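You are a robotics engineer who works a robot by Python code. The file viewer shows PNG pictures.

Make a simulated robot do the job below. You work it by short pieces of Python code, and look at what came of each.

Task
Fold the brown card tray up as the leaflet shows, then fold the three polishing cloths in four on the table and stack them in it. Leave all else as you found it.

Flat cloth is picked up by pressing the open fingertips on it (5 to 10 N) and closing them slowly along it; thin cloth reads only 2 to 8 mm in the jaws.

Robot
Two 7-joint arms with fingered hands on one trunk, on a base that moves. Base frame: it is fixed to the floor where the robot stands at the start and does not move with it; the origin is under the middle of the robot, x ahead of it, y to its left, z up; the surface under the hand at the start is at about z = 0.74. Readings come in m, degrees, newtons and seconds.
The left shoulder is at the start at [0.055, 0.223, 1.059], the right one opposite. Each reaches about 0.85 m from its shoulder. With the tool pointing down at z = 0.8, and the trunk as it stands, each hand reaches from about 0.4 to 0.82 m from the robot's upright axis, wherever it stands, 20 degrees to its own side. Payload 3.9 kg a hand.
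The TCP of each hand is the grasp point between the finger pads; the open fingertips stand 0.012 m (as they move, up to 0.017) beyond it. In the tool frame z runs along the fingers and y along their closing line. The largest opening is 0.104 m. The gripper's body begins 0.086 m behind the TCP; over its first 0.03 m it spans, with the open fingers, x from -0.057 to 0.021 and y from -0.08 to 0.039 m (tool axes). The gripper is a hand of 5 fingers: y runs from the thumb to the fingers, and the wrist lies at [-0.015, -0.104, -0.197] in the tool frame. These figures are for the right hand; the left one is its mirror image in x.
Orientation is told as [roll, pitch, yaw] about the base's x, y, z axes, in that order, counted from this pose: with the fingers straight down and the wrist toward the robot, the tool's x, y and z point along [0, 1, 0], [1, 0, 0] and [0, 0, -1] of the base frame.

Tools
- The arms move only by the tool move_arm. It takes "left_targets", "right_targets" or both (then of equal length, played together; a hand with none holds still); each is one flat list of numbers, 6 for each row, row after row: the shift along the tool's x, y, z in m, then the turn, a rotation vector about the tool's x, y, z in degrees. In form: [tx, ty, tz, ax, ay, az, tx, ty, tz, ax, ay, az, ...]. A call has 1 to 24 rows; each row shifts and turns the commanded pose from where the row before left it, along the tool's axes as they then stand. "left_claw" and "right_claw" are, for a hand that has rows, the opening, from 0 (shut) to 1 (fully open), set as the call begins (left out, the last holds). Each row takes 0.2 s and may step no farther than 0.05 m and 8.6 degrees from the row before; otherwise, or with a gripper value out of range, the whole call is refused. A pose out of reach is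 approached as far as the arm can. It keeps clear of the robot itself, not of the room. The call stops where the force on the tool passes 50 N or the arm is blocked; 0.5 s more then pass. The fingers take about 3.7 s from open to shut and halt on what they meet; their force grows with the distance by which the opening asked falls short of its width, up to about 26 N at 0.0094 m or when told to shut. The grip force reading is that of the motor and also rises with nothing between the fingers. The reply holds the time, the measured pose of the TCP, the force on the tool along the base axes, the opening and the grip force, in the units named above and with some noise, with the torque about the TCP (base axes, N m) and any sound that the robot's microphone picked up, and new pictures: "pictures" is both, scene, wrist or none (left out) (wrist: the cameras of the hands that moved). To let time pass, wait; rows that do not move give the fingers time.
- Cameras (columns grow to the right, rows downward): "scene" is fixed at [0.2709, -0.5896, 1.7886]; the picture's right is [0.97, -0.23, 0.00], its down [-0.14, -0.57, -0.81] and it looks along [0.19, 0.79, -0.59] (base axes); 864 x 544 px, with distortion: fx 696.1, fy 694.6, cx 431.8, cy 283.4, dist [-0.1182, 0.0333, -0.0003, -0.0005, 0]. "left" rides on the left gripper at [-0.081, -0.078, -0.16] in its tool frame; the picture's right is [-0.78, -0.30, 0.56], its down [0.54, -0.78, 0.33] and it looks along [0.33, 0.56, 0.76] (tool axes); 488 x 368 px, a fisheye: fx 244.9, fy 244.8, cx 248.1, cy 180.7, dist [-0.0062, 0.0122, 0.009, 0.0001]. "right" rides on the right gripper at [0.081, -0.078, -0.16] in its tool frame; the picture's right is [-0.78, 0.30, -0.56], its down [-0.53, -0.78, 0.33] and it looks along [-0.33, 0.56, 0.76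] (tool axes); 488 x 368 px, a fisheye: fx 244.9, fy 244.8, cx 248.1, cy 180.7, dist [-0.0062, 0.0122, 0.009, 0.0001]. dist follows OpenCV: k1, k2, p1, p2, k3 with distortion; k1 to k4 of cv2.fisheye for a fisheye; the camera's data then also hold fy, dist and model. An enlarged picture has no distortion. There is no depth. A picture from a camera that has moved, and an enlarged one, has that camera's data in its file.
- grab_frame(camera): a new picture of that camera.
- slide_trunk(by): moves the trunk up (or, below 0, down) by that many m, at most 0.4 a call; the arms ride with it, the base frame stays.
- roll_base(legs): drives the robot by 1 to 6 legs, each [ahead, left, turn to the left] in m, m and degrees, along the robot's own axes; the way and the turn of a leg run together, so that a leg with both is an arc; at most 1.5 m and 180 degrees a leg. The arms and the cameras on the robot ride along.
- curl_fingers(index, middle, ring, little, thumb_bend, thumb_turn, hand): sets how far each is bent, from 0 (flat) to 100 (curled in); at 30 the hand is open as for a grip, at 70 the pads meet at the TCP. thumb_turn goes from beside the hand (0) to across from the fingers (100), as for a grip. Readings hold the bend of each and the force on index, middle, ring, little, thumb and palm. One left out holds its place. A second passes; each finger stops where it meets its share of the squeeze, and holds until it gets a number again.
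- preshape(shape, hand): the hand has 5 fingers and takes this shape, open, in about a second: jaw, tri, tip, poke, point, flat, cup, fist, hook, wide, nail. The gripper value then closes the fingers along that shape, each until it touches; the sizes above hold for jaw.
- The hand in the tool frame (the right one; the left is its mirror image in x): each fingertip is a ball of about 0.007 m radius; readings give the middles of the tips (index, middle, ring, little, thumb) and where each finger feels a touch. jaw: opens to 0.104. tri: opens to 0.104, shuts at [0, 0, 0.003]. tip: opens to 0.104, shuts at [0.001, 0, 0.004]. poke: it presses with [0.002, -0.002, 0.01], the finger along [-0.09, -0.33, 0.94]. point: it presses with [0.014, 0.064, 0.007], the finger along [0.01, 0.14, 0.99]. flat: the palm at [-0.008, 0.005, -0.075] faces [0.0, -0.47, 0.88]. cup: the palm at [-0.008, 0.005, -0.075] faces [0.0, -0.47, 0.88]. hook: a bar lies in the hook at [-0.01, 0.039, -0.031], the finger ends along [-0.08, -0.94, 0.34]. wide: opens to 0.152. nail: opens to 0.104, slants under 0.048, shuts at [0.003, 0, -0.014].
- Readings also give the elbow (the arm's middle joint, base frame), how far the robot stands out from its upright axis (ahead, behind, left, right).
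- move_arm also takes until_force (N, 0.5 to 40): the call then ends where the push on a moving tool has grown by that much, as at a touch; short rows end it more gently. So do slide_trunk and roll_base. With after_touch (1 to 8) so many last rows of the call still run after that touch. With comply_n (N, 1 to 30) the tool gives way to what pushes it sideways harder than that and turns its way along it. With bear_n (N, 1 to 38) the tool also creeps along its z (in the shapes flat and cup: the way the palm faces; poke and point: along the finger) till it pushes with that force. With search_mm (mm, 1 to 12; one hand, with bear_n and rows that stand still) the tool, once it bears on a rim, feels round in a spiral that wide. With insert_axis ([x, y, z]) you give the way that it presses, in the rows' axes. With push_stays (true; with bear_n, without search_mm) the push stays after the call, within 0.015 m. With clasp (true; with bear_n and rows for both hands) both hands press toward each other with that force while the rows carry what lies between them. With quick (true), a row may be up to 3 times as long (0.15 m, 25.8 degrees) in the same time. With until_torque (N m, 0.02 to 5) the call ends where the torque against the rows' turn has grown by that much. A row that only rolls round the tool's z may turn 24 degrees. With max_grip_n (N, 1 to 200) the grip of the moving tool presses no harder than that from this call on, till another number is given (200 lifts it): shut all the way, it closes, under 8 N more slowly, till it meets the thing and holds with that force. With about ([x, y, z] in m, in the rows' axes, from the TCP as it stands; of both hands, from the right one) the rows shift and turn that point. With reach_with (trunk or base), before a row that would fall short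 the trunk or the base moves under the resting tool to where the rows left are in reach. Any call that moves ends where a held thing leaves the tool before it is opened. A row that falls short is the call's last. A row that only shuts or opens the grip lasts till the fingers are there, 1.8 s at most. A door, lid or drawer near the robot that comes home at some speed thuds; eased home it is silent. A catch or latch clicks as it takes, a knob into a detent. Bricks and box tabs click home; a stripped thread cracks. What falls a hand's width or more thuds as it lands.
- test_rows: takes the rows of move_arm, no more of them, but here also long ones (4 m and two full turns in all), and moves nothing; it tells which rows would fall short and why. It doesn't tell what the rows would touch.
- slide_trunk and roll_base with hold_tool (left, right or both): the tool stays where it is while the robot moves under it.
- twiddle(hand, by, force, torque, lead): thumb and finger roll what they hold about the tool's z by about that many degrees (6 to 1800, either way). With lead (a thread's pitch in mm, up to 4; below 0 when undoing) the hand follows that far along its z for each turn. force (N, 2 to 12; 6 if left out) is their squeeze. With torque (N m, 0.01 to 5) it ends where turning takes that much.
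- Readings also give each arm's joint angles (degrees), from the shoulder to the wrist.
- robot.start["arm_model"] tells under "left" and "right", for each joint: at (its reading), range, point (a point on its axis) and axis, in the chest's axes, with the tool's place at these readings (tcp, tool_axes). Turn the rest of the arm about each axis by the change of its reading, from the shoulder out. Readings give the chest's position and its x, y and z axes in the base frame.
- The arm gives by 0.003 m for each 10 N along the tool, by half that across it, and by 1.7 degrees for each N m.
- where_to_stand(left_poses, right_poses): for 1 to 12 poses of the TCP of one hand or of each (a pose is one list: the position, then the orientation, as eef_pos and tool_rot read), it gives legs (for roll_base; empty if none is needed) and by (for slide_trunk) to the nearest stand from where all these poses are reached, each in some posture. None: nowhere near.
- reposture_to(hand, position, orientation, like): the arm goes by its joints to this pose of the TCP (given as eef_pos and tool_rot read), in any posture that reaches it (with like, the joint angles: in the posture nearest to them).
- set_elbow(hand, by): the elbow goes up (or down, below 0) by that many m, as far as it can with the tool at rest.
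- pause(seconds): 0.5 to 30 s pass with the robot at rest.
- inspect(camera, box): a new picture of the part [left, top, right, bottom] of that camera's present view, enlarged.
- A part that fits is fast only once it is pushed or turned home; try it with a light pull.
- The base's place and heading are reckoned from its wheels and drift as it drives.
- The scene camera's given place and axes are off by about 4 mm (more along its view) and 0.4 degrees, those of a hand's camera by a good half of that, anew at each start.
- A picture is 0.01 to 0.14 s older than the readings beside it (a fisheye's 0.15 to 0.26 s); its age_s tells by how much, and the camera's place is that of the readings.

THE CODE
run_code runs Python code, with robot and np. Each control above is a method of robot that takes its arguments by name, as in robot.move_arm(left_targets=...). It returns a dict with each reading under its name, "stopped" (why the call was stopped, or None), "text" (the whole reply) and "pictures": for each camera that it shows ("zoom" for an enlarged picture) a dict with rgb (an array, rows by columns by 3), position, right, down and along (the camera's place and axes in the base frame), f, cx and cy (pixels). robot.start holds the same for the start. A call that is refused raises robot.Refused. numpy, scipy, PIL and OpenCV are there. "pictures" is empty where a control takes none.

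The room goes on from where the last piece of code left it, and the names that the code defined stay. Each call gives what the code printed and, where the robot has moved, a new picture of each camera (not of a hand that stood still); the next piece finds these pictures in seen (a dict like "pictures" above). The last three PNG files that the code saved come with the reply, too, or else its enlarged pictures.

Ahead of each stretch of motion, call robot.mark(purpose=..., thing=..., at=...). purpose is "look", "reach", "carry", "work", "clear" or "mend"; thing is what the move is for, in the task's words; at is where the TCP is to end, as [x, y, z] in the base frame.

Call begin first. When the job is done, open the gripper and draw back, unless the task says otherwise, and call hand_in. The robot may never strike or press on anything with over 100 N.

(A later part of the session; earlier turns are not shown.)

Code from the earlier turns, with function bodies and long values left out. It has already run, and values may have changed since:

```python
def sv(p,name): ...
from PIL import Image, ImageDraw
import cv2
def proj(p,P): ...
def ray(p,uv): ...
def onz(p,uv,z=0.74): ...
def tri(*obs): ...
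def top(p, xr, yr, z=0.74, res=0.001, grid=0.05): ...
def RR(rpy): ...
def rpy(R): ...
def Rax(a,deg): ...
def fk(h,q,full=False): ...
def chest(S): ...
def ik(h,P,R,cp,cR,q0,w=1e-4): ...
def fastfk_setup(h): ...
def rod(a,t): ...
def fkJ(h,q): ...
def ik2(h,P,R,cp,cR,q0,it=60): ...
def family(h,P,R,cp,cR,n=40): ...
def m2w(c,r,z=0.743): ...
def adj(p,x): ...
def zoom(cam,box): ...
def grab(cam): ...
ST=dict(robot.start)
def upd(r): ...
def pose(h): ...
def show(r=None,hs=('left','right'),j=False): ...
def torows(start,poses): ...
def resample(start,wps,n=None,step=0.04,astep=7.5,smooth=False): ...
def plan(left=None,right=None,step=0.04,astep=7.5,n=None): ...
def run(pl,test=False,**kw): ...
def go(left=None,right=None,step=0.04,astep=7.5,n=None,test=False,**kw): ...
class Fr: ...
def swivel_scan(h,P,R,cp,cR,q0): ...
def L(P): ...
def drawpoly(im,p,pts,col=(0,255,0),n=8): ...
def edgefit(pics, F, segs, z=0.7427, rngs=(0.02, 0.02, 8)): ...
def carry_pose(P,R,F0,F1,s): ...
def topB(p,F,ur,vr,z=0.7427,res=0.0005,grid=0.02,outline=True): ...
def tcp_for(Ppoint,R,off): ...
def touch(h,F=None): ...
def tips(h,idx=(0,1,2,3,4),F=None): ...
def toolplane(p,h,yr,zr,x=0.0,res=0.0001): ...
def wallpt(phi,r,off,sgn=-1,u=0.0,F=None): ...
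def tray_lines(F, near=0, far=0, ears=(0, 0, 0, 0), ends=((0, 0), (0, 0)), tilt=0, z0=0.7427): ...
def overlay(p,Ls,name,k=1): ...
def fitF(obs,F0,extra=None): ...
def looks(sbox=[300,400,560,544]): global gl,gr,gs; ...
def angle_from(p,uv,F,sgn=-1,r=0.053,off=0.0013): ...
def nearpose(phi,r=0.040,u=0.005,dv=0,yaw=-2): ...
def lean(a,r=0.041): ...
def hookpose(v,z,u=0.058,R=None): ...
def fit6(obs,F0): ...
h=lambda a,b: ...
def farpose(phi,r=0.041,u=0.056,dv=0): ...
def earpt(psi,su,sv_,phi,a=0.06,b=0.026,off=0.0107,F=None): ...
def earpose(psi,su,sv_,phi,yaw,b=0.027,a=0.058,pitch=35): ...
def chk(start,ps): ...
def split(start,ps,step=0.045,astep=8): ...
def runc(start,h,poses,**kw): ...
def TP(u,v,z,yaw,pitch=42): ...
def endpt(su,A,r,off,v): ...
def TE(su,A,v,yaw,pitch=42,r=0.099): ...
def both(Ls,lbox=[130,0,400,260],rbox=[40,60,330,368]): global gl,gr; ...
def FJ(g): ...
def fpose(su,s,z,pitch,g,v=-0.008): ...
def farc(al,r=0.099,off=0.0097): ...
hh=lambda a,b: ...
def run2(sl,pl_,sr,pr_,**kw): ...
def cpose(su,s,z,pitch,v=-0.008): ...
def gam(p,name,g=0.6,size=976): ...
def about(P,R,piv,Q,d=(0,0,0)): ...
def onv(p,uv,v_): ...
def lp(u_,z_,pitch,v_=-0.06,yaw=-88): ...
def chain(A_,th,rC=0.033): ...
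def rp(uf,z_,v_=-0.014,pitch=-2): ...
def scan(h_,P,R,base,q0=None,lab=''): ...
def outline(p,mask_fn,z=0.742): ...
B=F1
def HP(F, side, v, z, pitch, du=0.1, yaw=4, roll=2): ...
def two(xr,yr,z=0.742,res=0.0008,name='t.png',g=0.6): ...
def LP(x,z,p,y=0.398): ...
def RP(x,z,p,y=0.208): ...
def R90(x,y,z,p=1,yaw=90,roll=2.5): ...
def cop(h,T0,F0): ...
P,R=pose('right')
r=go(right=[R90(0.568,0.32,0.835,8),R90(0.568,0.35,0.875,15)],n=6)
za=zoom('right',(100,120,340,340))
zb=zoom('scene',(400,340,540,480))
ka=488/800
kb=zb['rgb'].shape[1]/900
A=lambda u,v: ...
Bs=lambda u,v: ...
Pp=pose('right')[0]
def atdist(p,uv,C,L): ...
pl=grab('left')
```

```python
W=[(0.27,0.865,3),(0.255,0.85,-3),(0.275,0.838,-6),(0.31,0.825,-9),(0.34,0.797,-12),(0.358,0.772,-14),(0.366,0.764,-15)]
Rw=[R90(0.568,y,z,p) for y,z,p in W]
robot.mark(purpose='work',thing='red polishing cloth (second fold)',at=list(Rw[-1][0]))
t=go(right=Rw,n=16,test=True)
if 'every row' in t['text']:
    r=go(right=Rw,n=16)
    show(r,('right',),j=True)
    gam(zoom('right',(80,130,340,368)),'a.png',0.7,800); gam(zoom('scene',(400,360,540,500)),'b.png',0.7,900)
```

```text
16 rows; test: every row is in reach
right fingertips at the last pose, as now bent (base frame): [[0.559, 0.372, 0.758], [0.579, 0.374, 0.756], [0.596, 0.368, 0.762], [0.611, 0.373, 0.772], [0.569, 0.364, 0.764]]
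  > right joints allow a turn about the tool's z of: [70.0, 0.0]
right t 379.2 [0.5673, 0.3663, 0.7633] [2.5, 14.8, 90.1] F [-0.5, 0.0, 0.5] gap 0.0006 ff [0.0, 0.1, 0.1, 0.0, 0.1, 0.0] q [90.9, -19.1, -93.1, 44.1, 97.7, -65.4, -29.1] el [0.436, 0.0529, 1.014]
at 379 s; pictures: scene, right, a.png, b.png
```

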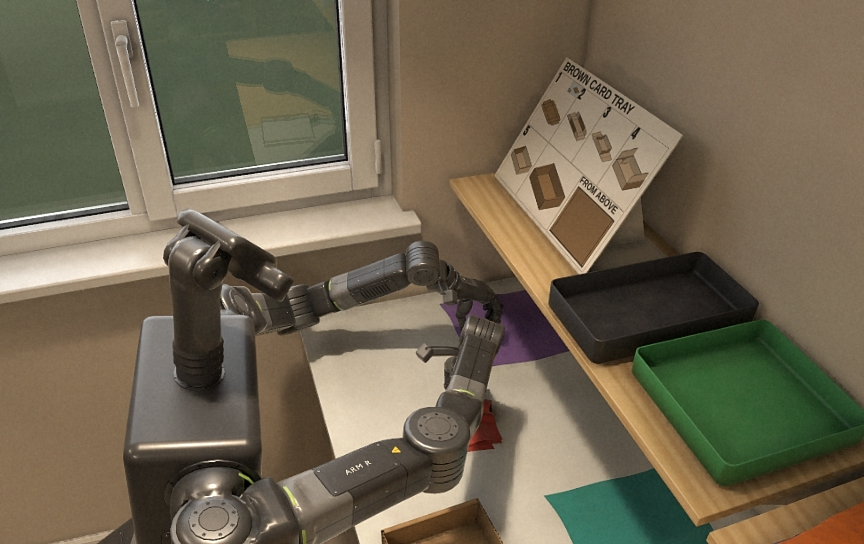

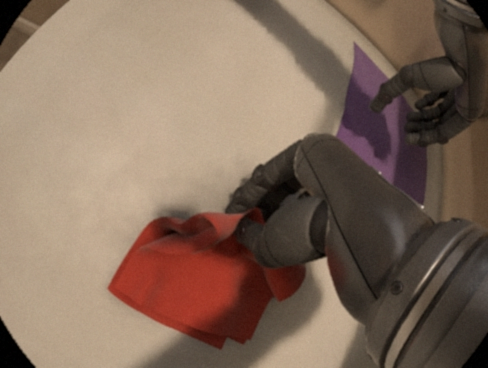

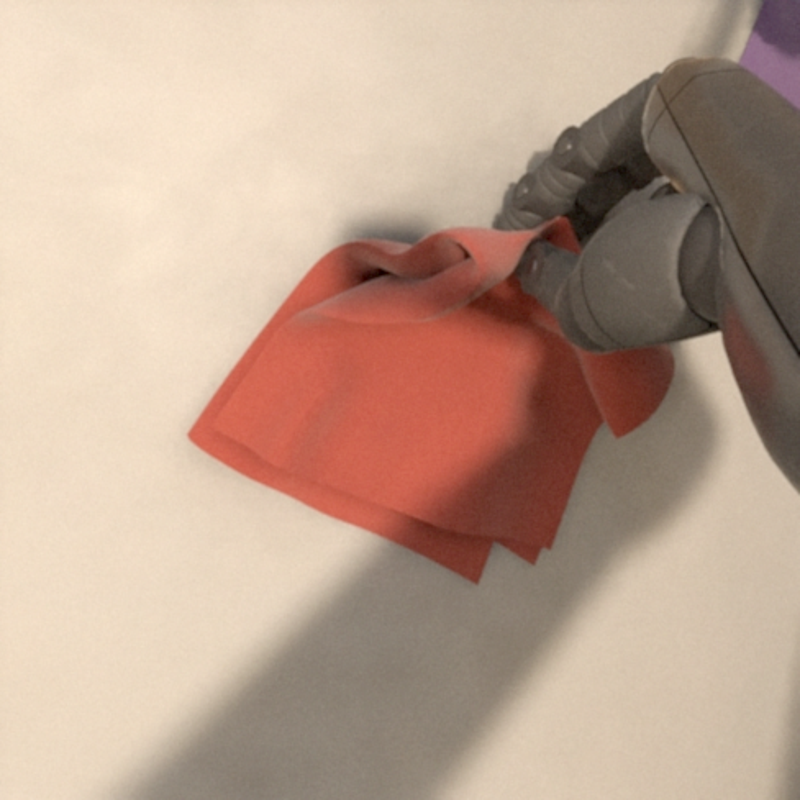

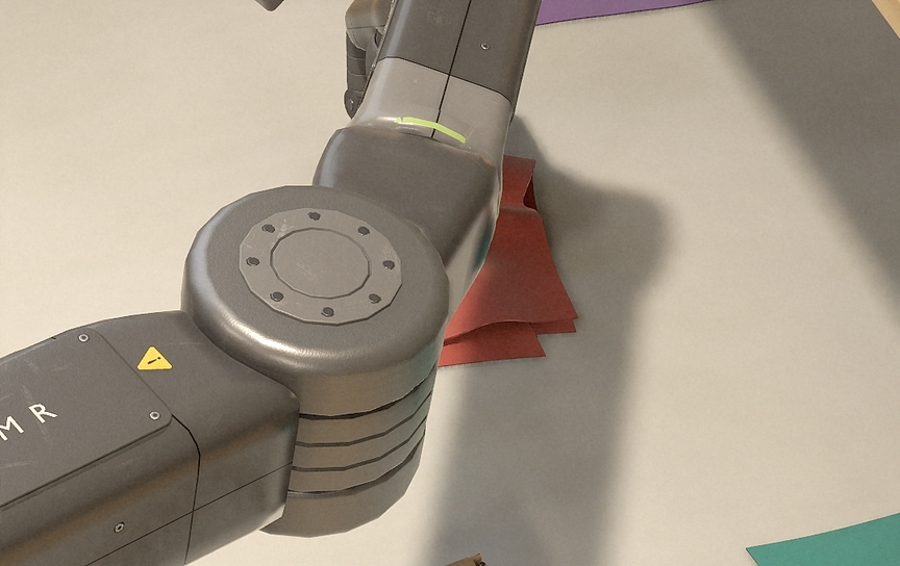

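```python
W=[(0.370,0.764,-12),(0.377,0.764,-9),(0.385,0.764,-6),(0.393,0.765,-3),(0.401,0.765,0),(0.410,0.765,0),(0.418,0.767,1),(0.418,0.782,3),(0.40,0.80,4),(0.37,0.805,4)]
Rw=[R90(0.568,y,z,p) for y,z,p in W]
robot.mark(purpose='clear',thing='red polishing cloth (second fold)',at=list(Rw[-1][0]))
r=runc(R90(0.568,0.366,0.764,-15),'right',Rw,right_claw=0.4)
show(r,('right',),j=True)
gam(zoom('right',(80,130,340,368)),'a.png',0.7,800); gam(zoom('scene',(400,360,540,500)),'b.png',0.7,900); two((0.45,0.75),(0.17,0.50))
```

```text
> right joints allow a turn about the tool's z of: [110.0, -30.0]
right t 381.8 [0.5675, 0.3704, 0.8047] [2.5, -4.0, 90.2] F [-0.6, -0.2, 0.0] gap 0.0428 ff [0.0, 0.0, 0.1, 0.0, 0.0, 0.0] q [88.3, -5.6, -85.6, 62.4, 98.9, -53.5, -29.1] el [0.455, -0.021, 1.0]
at 382 s; pictures: scene, right, a.png, b.png, t.png
```

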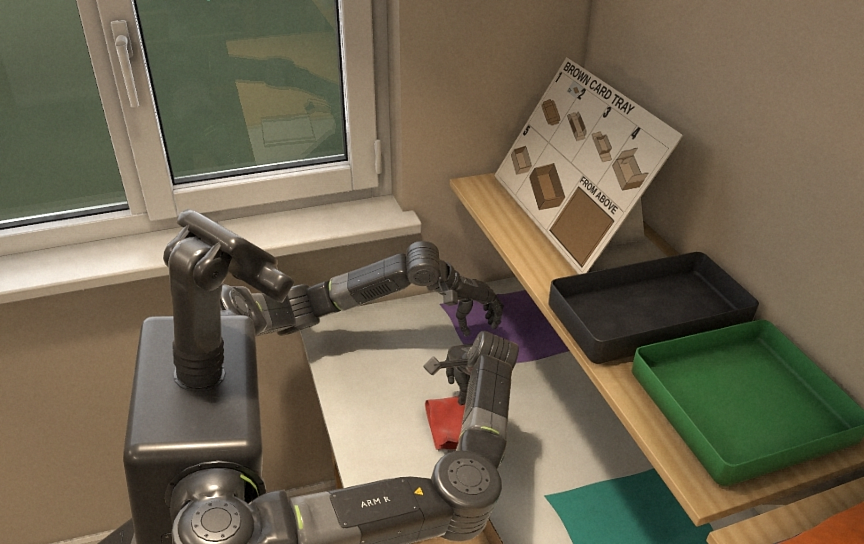

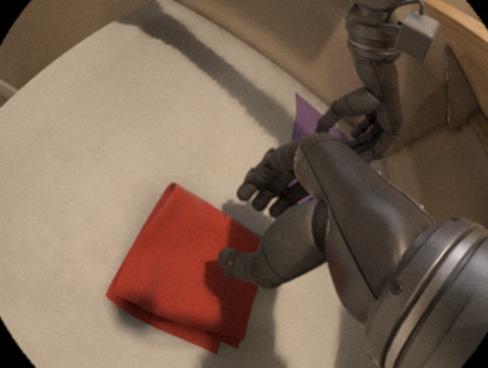

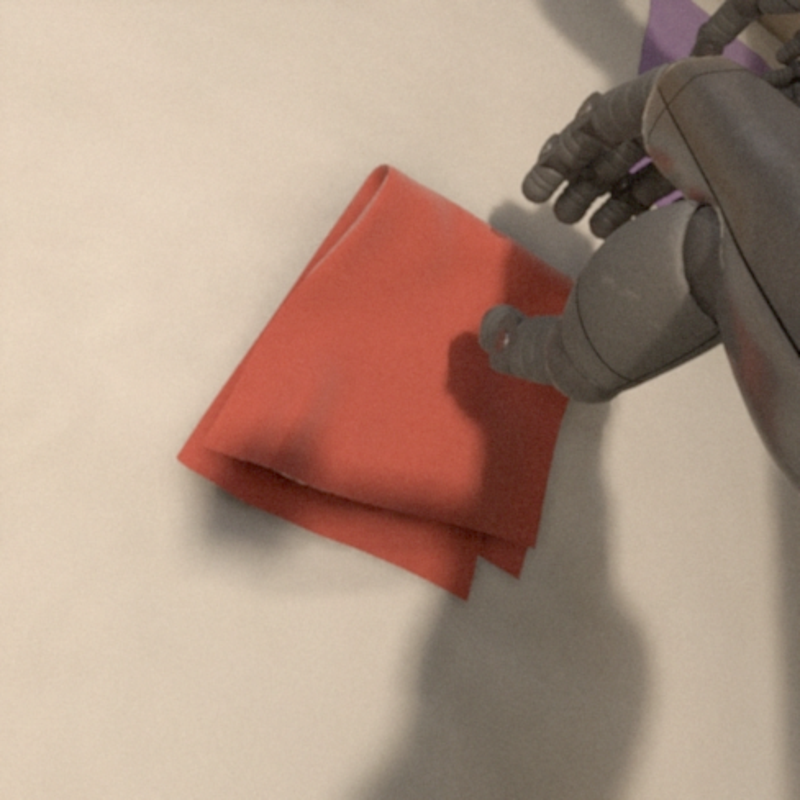

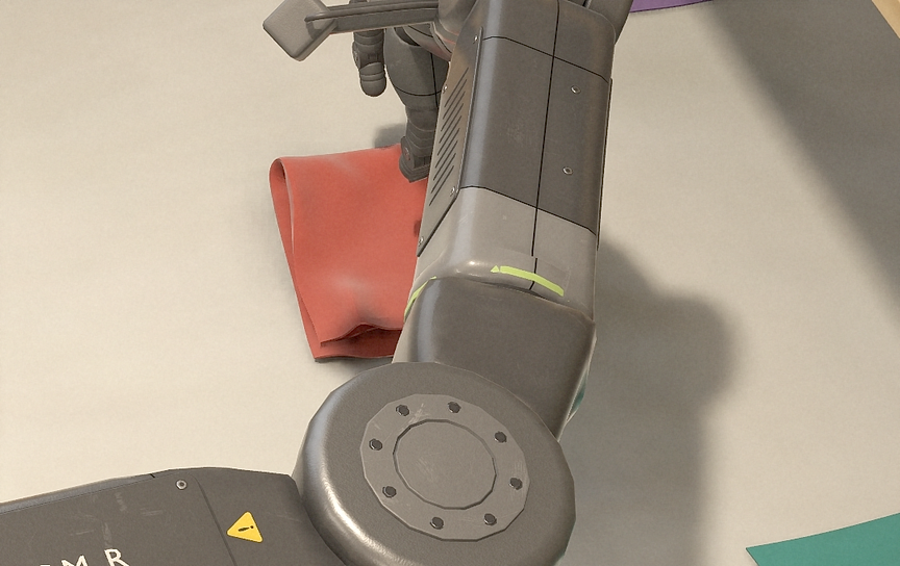

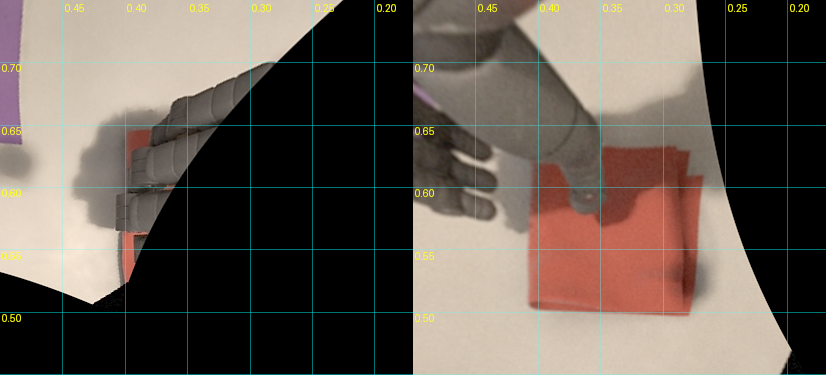

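```python
ims=[zoom('scene',(435,425,480,460))['rgb'].astype(float) for i in range(4)]
m=np.mean(ims,0); Image.fromarray(np.clip(255*(m/220)**0.7,0,255).astype(np.uint8)).save('a.png')
ims=[zoom('right',(120,270,260,368))['rgb'].astype(float) for i in range(4)]
m=np.mean(ims,0); Image.fromarray(np.clip(255*(m/200)**0.7,0,255).astype(np.uint8)).resize((900,900)).save('b.png')
```

```text
at 382 s; pictures: a.png, b.png
```

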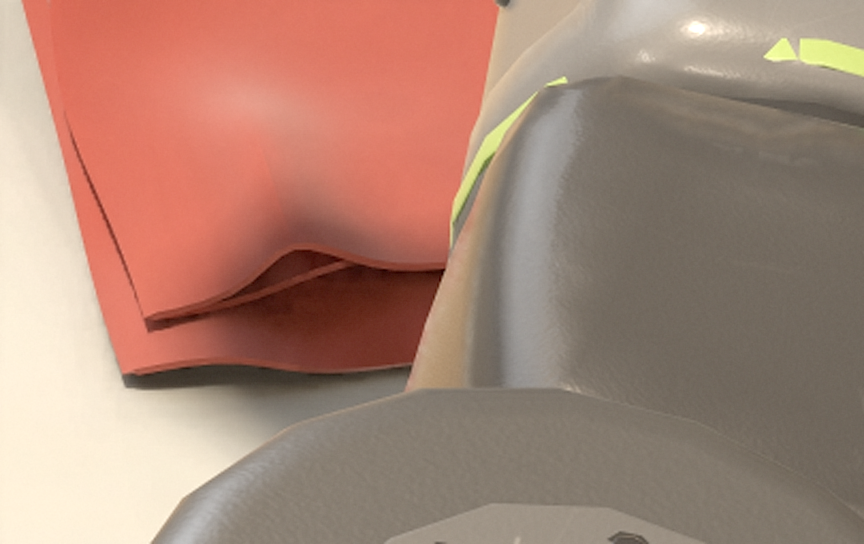

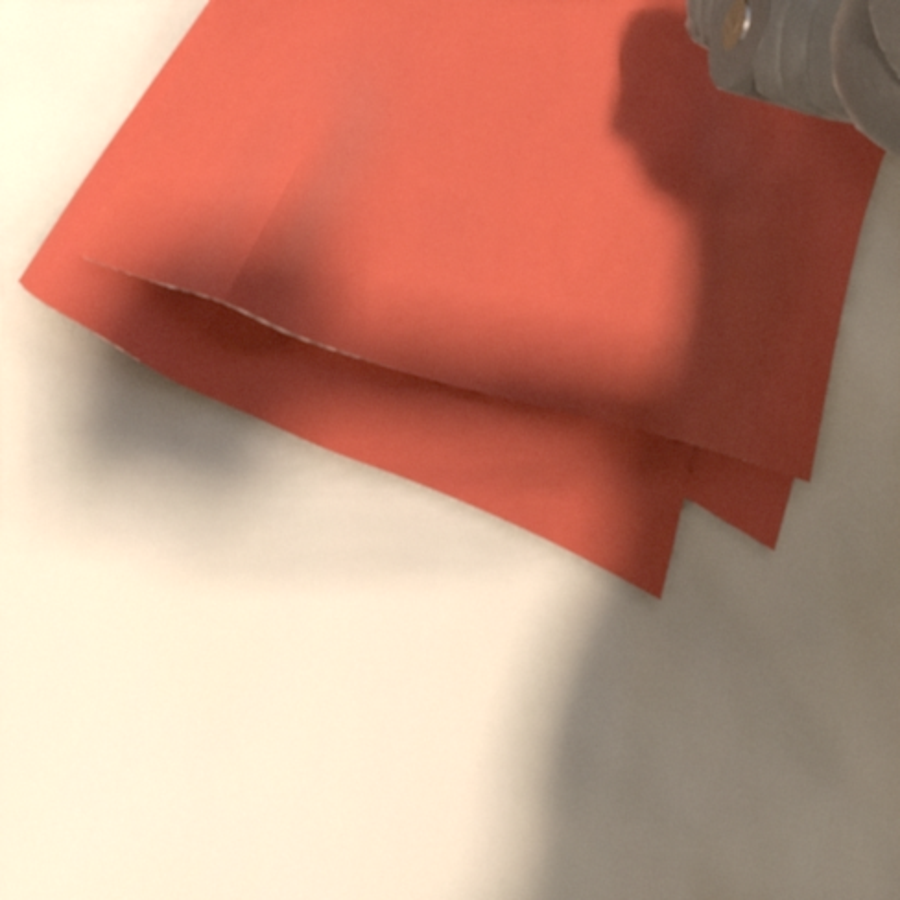

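```python
robot.mark(purpose='reach',thing='folded red polishing cloth',at=[0.564,0.392,0.755])
r=go(right=[R90(0.564,0.392,0.785,1),R90(0.564,0.392,0.759,0.5)],n=4,right_claw=0.33)
T0=np.array(ST['right_torque']); F0=np.array(ST['right_force']); print(T0,F0)
r=upd(robot.move_arm(right_targets=[0.0]*6*3,bear_n=5))
show(r,('right',)); print(cop('right',T0,F0),ST['right_fingertips'])
gam(zoom('right',(110,130,330,350)),'a.png',0.7,800)
```

```text
[-0.05 -0.05 -0.01] [-0.4  0.3  0. ]
  > right joints allow a turn about the tool's z of: [90.0, -20.0]
right t 384.2 [0.564, 0.3916, 0.7546] [2.7, -0.3, 89.7] F [-0.1, 0.4, 3.4] gap 0.0319 ff [0.0, 0.1, 0.0, 0.0, 0.1, 0.0]
(np.float64(3.4), 'cop x,y', array([-0.0118, -0.0174])) [[0.0065, 0.0245, 0.004], [-0.0111, 0.024, 0.0038], [-0.0269, 0.0252, -0.0004], [-0.0436, 0.0273, -0.0121], [-0.0007, -0.0252, 0.0036]]
at 384 s; pictures: scene, right, a.png
```

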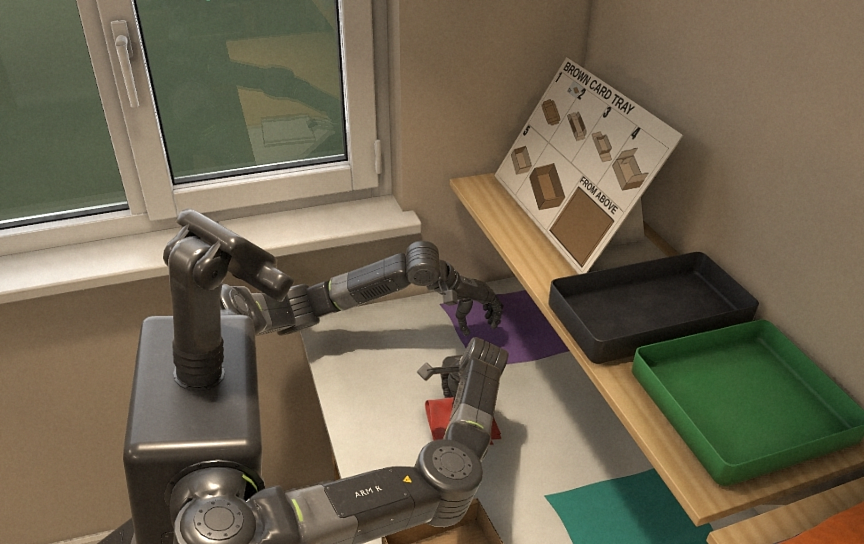

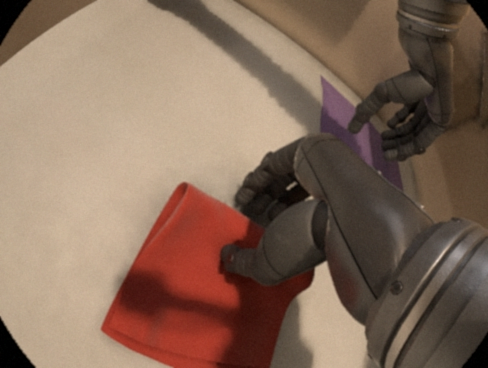

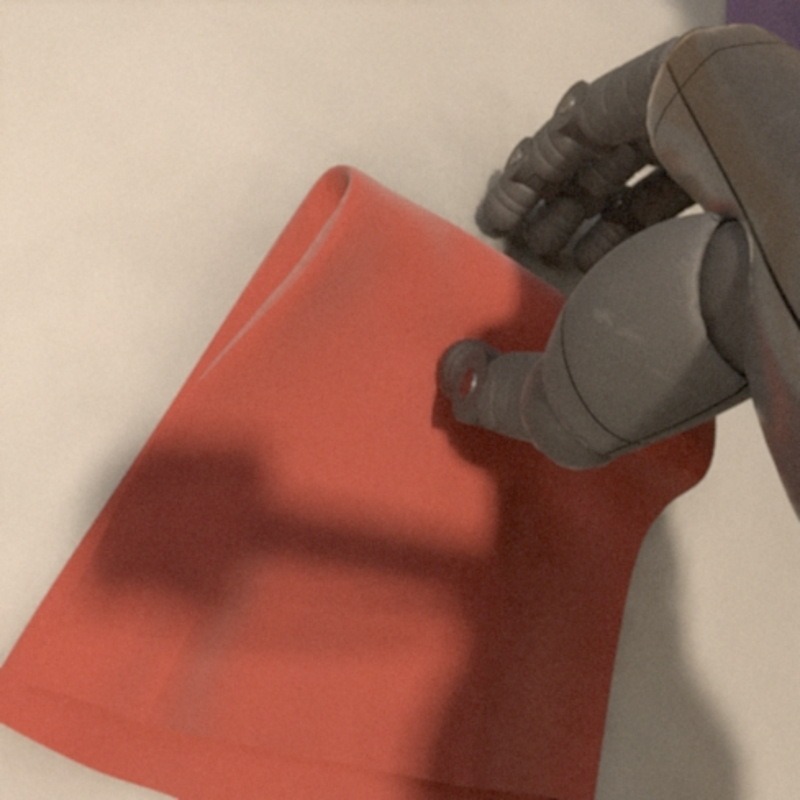

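```python
r=upd(robot.move_arm(right_targets=[0.0]*6*8,bear_n=4,right_claw=0.0))
show(r,('right',)); print(ST['right_fingertips'])
gam(zoom('right',(110,130,330,350)),'a.png',0.7,800)
robot.mark(purpose='carry',thing='folded red polishing cloth',at=list(B.w(0.045,0,0.765)))
P,R=pose('right')
r=runc((P-np.array([0,0,0.001]),R),'right',resample((P,R),[R90(0.564,0.385,0.795,0)],3))
show(r,('right',)); print(ST['right_fingertips'])
gam(zoom('right',(110,130,330,350)),'b.png',0.7,800); gam(zoom('scene',(400,360,540,500)),'c.png',0.7,900)
```

```text
> right joints allow a turn about the tool's z of: [90.0, -20.0]
right t 387.4 [0.5637, 0.3917, 0.7554] [2.7, -0.4, 89.7] F [-0.4, -0.4, 4.2] gap 0.0 ff [0.1, 0.1, 0.1, 0.0, 0.1, 0.0]
[[0.0062, 0.0033, 0.0048], [-0.0115, 0.0041, 0.0045], [-0.0273, -0.0004, 0.0009], [-0.0431, 0.0019, -0.0119], [-0.0004, -0.0111, 0.0032]]
  > right joints allow a turn about the tool's z of: [90.0, -20.0]
right t 388.5 [0.5646, 0.3847, 0.7949] [2.3, -0.1, 90.2] F [-0.4, 0.2, -0.3] gap 0.0 ff [0.0, 0.0, 0.0, 0.0, 0.1, 0.0]
[[0.0062, 0.0033, 0.0048], [-0.0115, 0.0041, 0.0045], [-0.0266, -0.0018, 0.0008], [-0.0431, 0.0019, -0.0119], [0.0003, -0.0096, 0.0025]]
at 388 s; pictures: scene, right, a.png, b.png, c.png
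```

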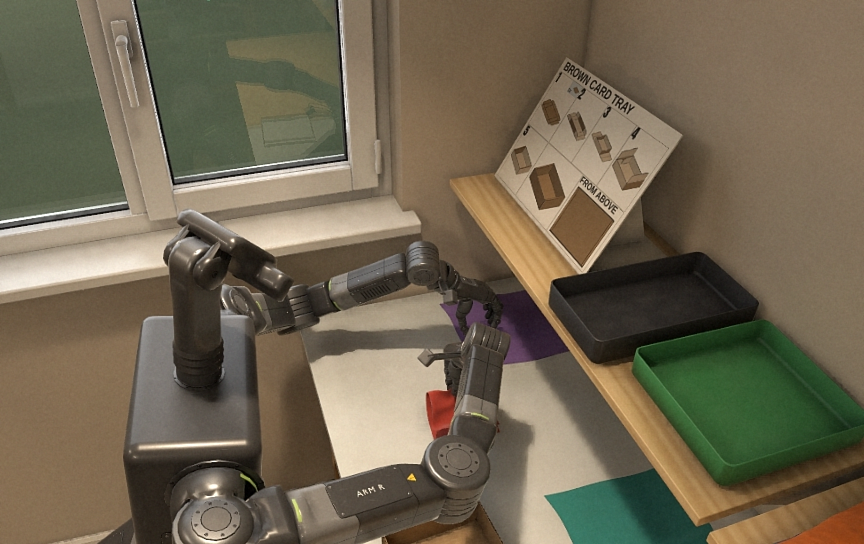

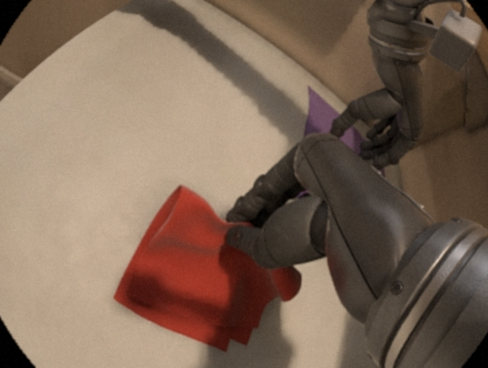

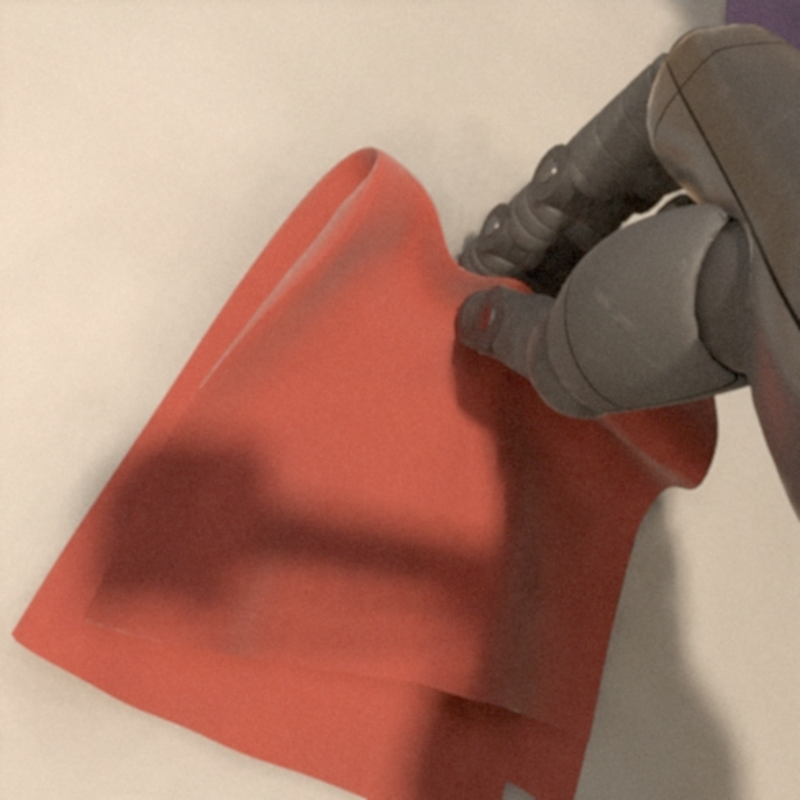

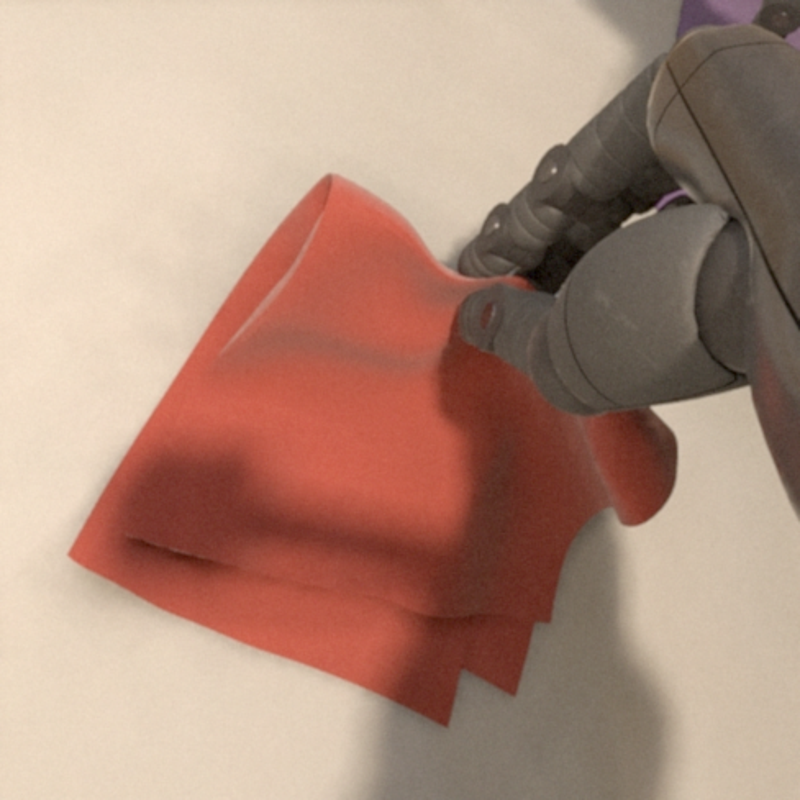

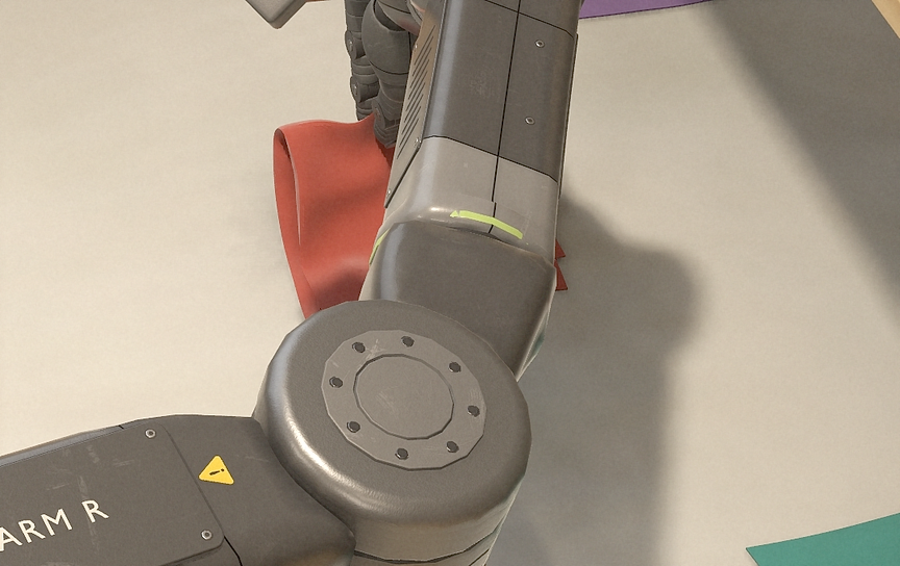

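```python
def TP(u,z,p,v=0.0): return (B.w(u,v,z),B.R(90,p,2))
Rw=[R90(0.562,0.35,0.85,0),R90(0.55,0.28,0.905,0),R90(0.51,0.16,0.935,0,94),TP(0.04,0.935,0),TP(-0.02,0.92,0),TP(-0.04,0.89,0)]
Rw2=[TP(-0.045,0.868,-3),TP(-0.02,0.856,-6),TP(0.012,0.832,-9),TP(0.035,0.80,-12),TP(0.048,0.765,-14)]
t=go(right=Rw+Rw2,n=24,test=True)
print(B.c,B.a)
```

```text
24 rows; test: every row is in reach
right fingertips at the last pose, as now bent (base frame): [[0.448, 0.039, 0.76], [0.465, 0.042, 0.759], [0.481, 0.041, 0.763], [0.497, 0.049, 0.774], [0.456, 0.028, 0.764]]
[ 0.4617 -0.0098  0.    ] 8.512195155648467
at 388 s; pictures: scene
```

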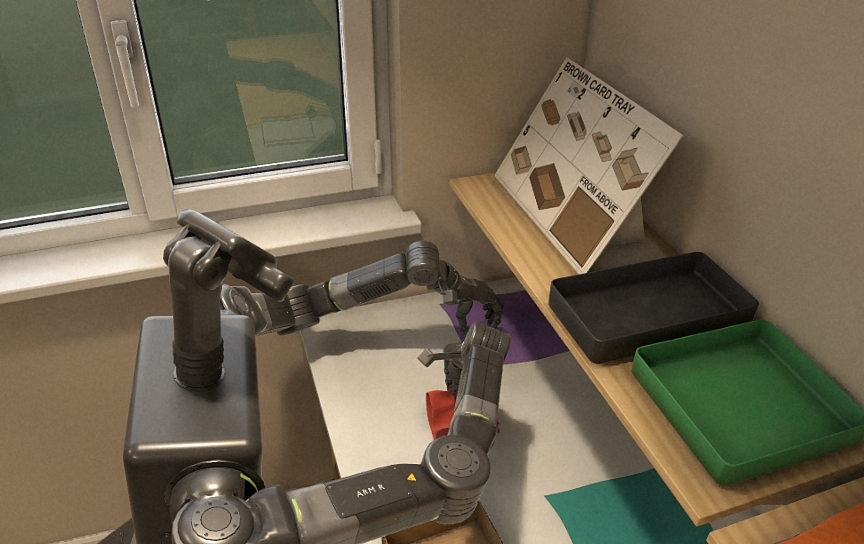

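```python
r=go(right=Rw[:-1],n=15)
show(r,('right',),j=True)
pr=grab('right')
im=Image.fromarray((255*(pr['rgb']/255)**0.7).astype(np.uint8)).resize((976,736)); d=ImageDraw.Draw(im)
def rim(d,p,k=2):
    for z,uu,vv,c in ((0.797,0.113,0.0885,'cyan'),(0.743,0.103,0.085,'yellow')):
        cs=[(-uu,-vv),(uu,-vv),(uu,vv),(-uu,vv),(-uu,-vv)]
        for a,b in zip(cs,cs[1:]):
            q=proj(p,np.array([B.w(a[0]+(b[0]-a[0])*s,a[1]+(b[1]-a[1])*s,z) for s in np.linspace(0,1,15)]))*k
            d.line([tuple(x) for x in q],fill=c)
rim(d,pr); im.save('a.png')
```

```text
> right joints allow a turn about the tool's z of: [220.0, -150.0]
right t 392.6 [0.4644, -0.029, 0.9198] [2.0, -0.1, 98.5] F [-0.7, 0.2, 0.0] gap 0.0 ff [0.0, 0.0, 0.0, 0.0, 0.0, 0.0] q [91.0, 61.4, -68.9, 114.9, 119.7, -78.9, -44.2] el [0.307, -0.351, 1.041]
at 394 s; pictures: scene, right, a.png
```

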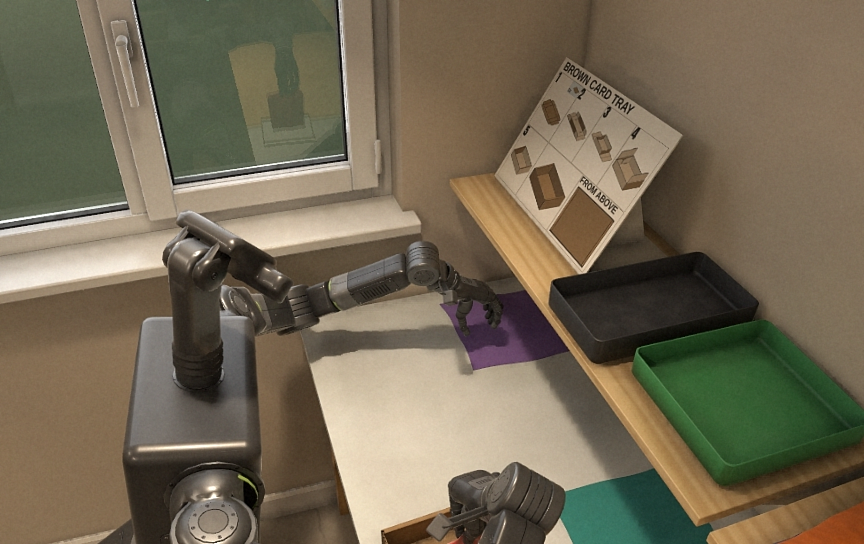

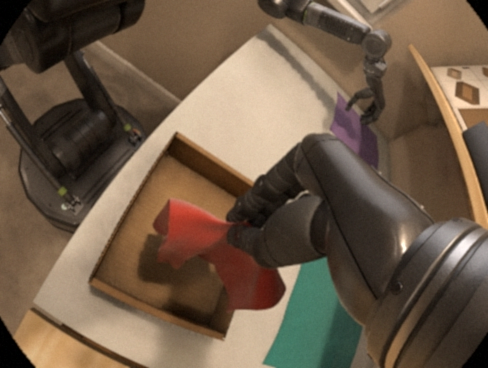

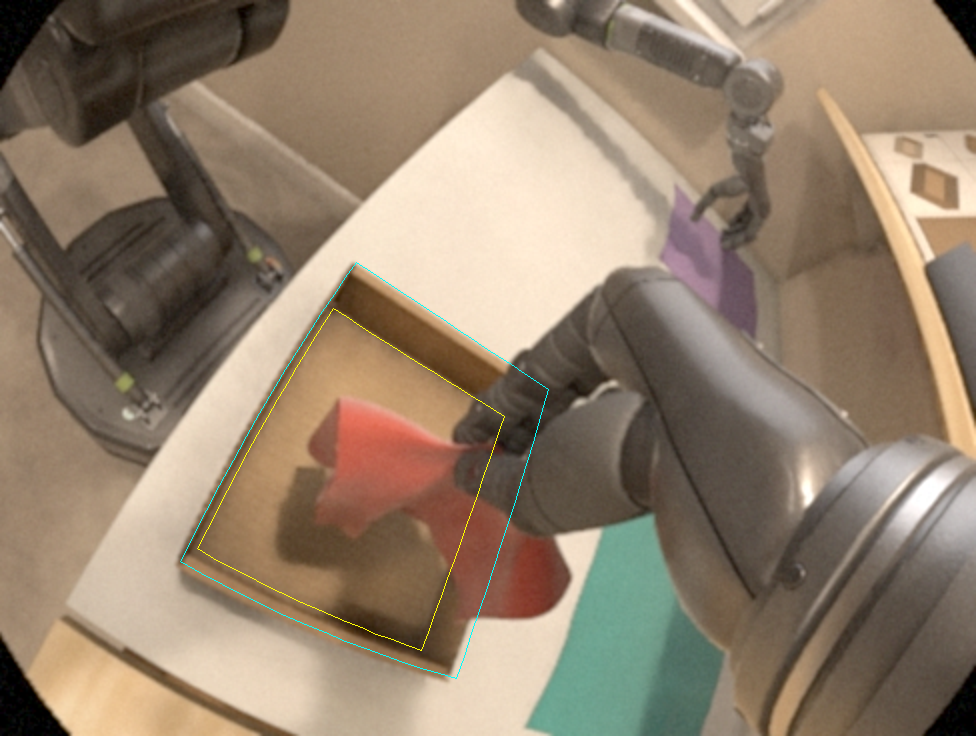

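```python
za=zoom('right',(110,170,310,350)); gam(za,'a.png',0.65,976)
Pp=pose('right')[0]
for uv in ((158,260),(178,268),(230,309),(154,222)):
    print(uv,[B.l(atdist(pr,uv,Pp,L_)).round(3) for L_ in (0.115,0.13,0.14)])
for uv in ((140,275),(160,284),(148,233),(205,312),(170,305)):
    print('shadow',uv,B.l(onz(pr,uv,0.743)).round(3))
gam(zoom('scene',(400,470,560,544)),'b.png',0.7,900)
```

```text
(158, 260) [array([-0.058, -0.034,  0.817]), array([-0.055, -0.031,  0.799]), array([-0.054, -0.029,  0.787])]
(178, 268) [array([-0.055, -0.009,  0.811]), array([-0.052, -0.004,  0.794]), array([-0.05 , -0.002,  0.783])]
(230, 309) [array([-0.077,  0.055,  0.837]), array([-0.076,  0.064,  0.822]), array([-0.075,  0.069,  0.812])]
(154, 222) [array([-0.023, -0.057,  0.82 ]), array([-0.018, -0.055,  0.802]), array([-0.015, -0.055,  0.791])]
shadow (140, 275) [-0.077 -0.036  0.743]
shadow (160, 284) [-0.076 -0.006  0.743]
shadow (148, 233) [-0.02  -0.051  0.743]
shadow (205, 312) [-0.087  0.069  0.743]
shadow (170, 305) [-0.097  0.018  0.743]
at 395 s; pictures: a.png, b.png
```

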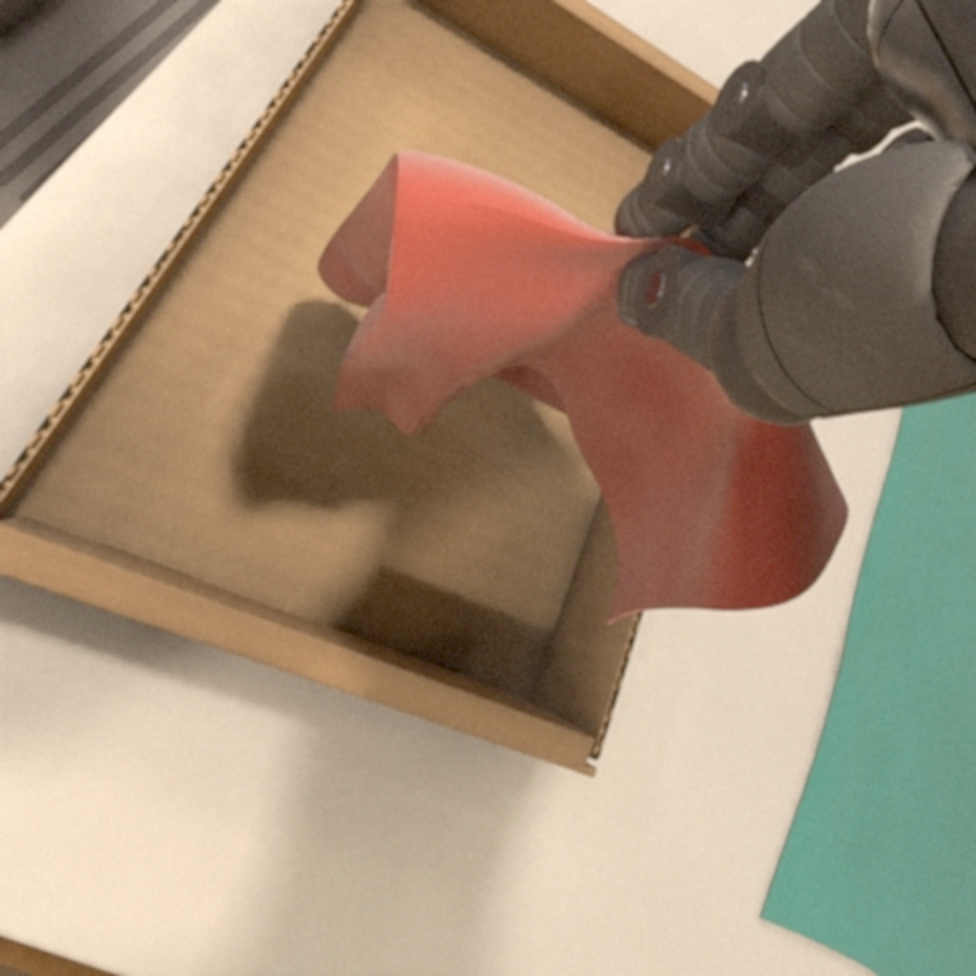

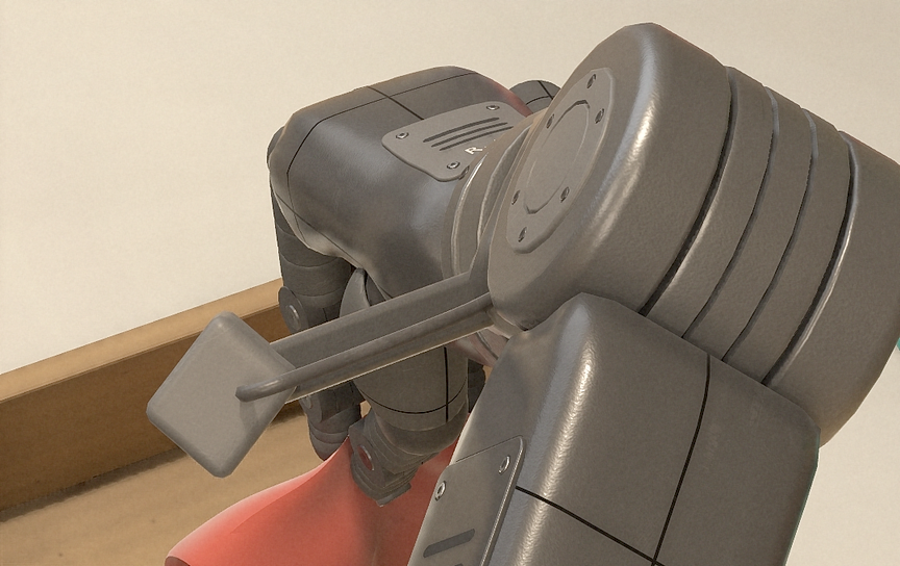

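```python
Rw2=[TP(-0.03,0.89,0),TP(-0.04,0.873,-3),TP(-0.058,0.870,-8),TP(-0.058,0.860,-10),TP(-0.016,0.85,-11),TP(0.017,0.826,-12),TP(0.038,0.798,-12),TP(0.05,0.767,-10)]
robot.mark(purpose='carry',thing='folded red polishing cloth',at=list(Rw2[-1][0]))
r=go(right=Rw2,n=15)
show(r,('right',),j=True)
gam(grab('right'),'a.png',0.7)
```

```text
> right joints allow a turn about the tool's z of: [160.0, -170.0]
right t 398.0 [0.4545, 0.0402, 0.7669] [2.1, 10.3, 98.4] F [-1.0, 0.2, 1.0] gap 0.0 ff [0.0, 0.0, 0.0, 0.0, 0.0, 0.0] q [80.4, 47.4, -83.0, 117.6, 91.1, -67.6, -31.3] el [0.36, -0.3, 0.986]
at 398 s; pictures: scene, right, a.png
```

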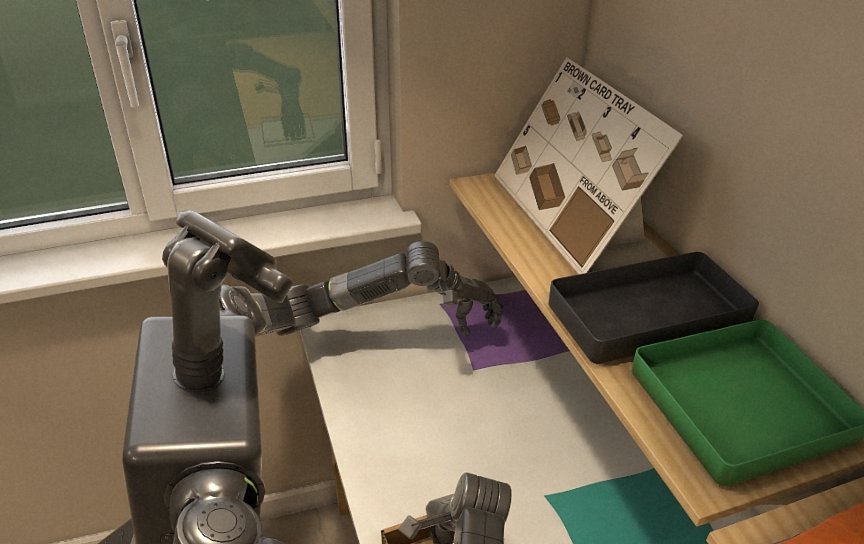

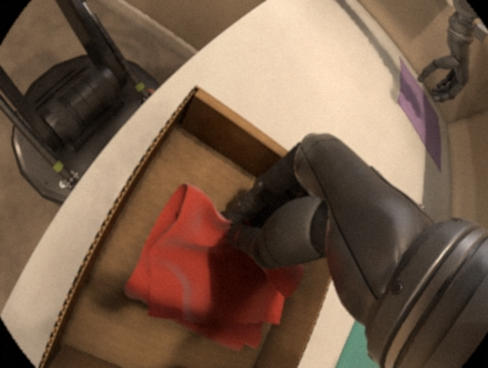

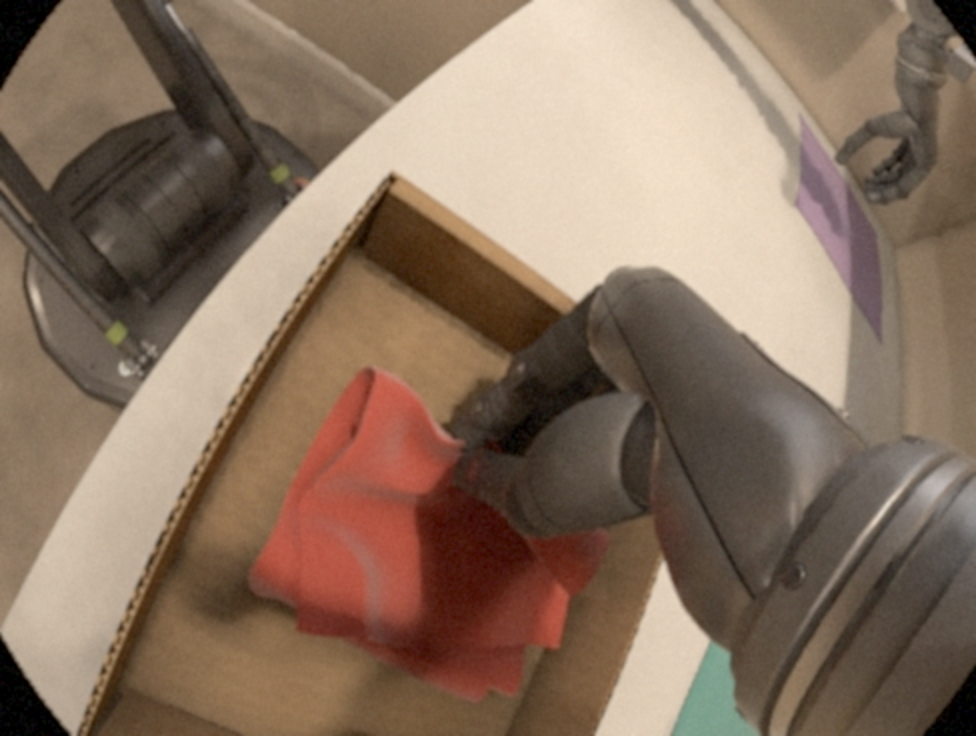

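```python
def avg(cam,box,name,g=0.6,size=900,mx=255,n=4):
    m=np.mean([zoom(cam,box)['rgb'].astype(float) for i in range(n)],0)
    im=Image.fromarray(np.clip(255*(m/mx)**g,0,255).astype(np.uint8)); im.resize((size,int(size*im.height/im.width)),Image.BICUBIC).save(name)
avg('right',(110,170,320,368),'a.png',0.7,976,200)
def topB(p,z=0.745,res=0.0004,ur=(-0.12,0.12),vr=(-0.1,0.1),g=0.65):
    vs=np.arange(vr[1],vr[0],-res); us=np.arange(ur[1],ur[0],-res); V,U=np.meshgrid(vs,us,indexing='ij')
    X=B.c+U[...,None]*B.u+V[...,None]*B.v+np.array([0,0,z]); uv=proj(p,X).astype(np.float32)
    im=cv2.remap(p['rgb'],uv[...,0],uv[...,1],cv2.INTER_CUBIC); im=Image.fromarray((255*(im/255)**g).astype(np.uint8)); d=ImageDraw.Draw(im,'RGBA')
    for x in np.arange(-0.1,0.101,0.05):
        r_=(vr[1]-x)/res; d.line([(0,r_),(im.width,r_)],fill=(0,255,255,70)); d.text((2,r_),f'{x:.2f}',fill=(255,255,0,255))
        c=(ur[1]-x)/res; d.line([(c,0),(c,im.height)],fill=(0,255,255,70)); d.text((c+2,2),f'{x:.2f}',fill=(255,255,0,255))
    return im
topB(grab('right')).save('t.png')
```

```text
at 398 s; pictures: a.png, t.png
```

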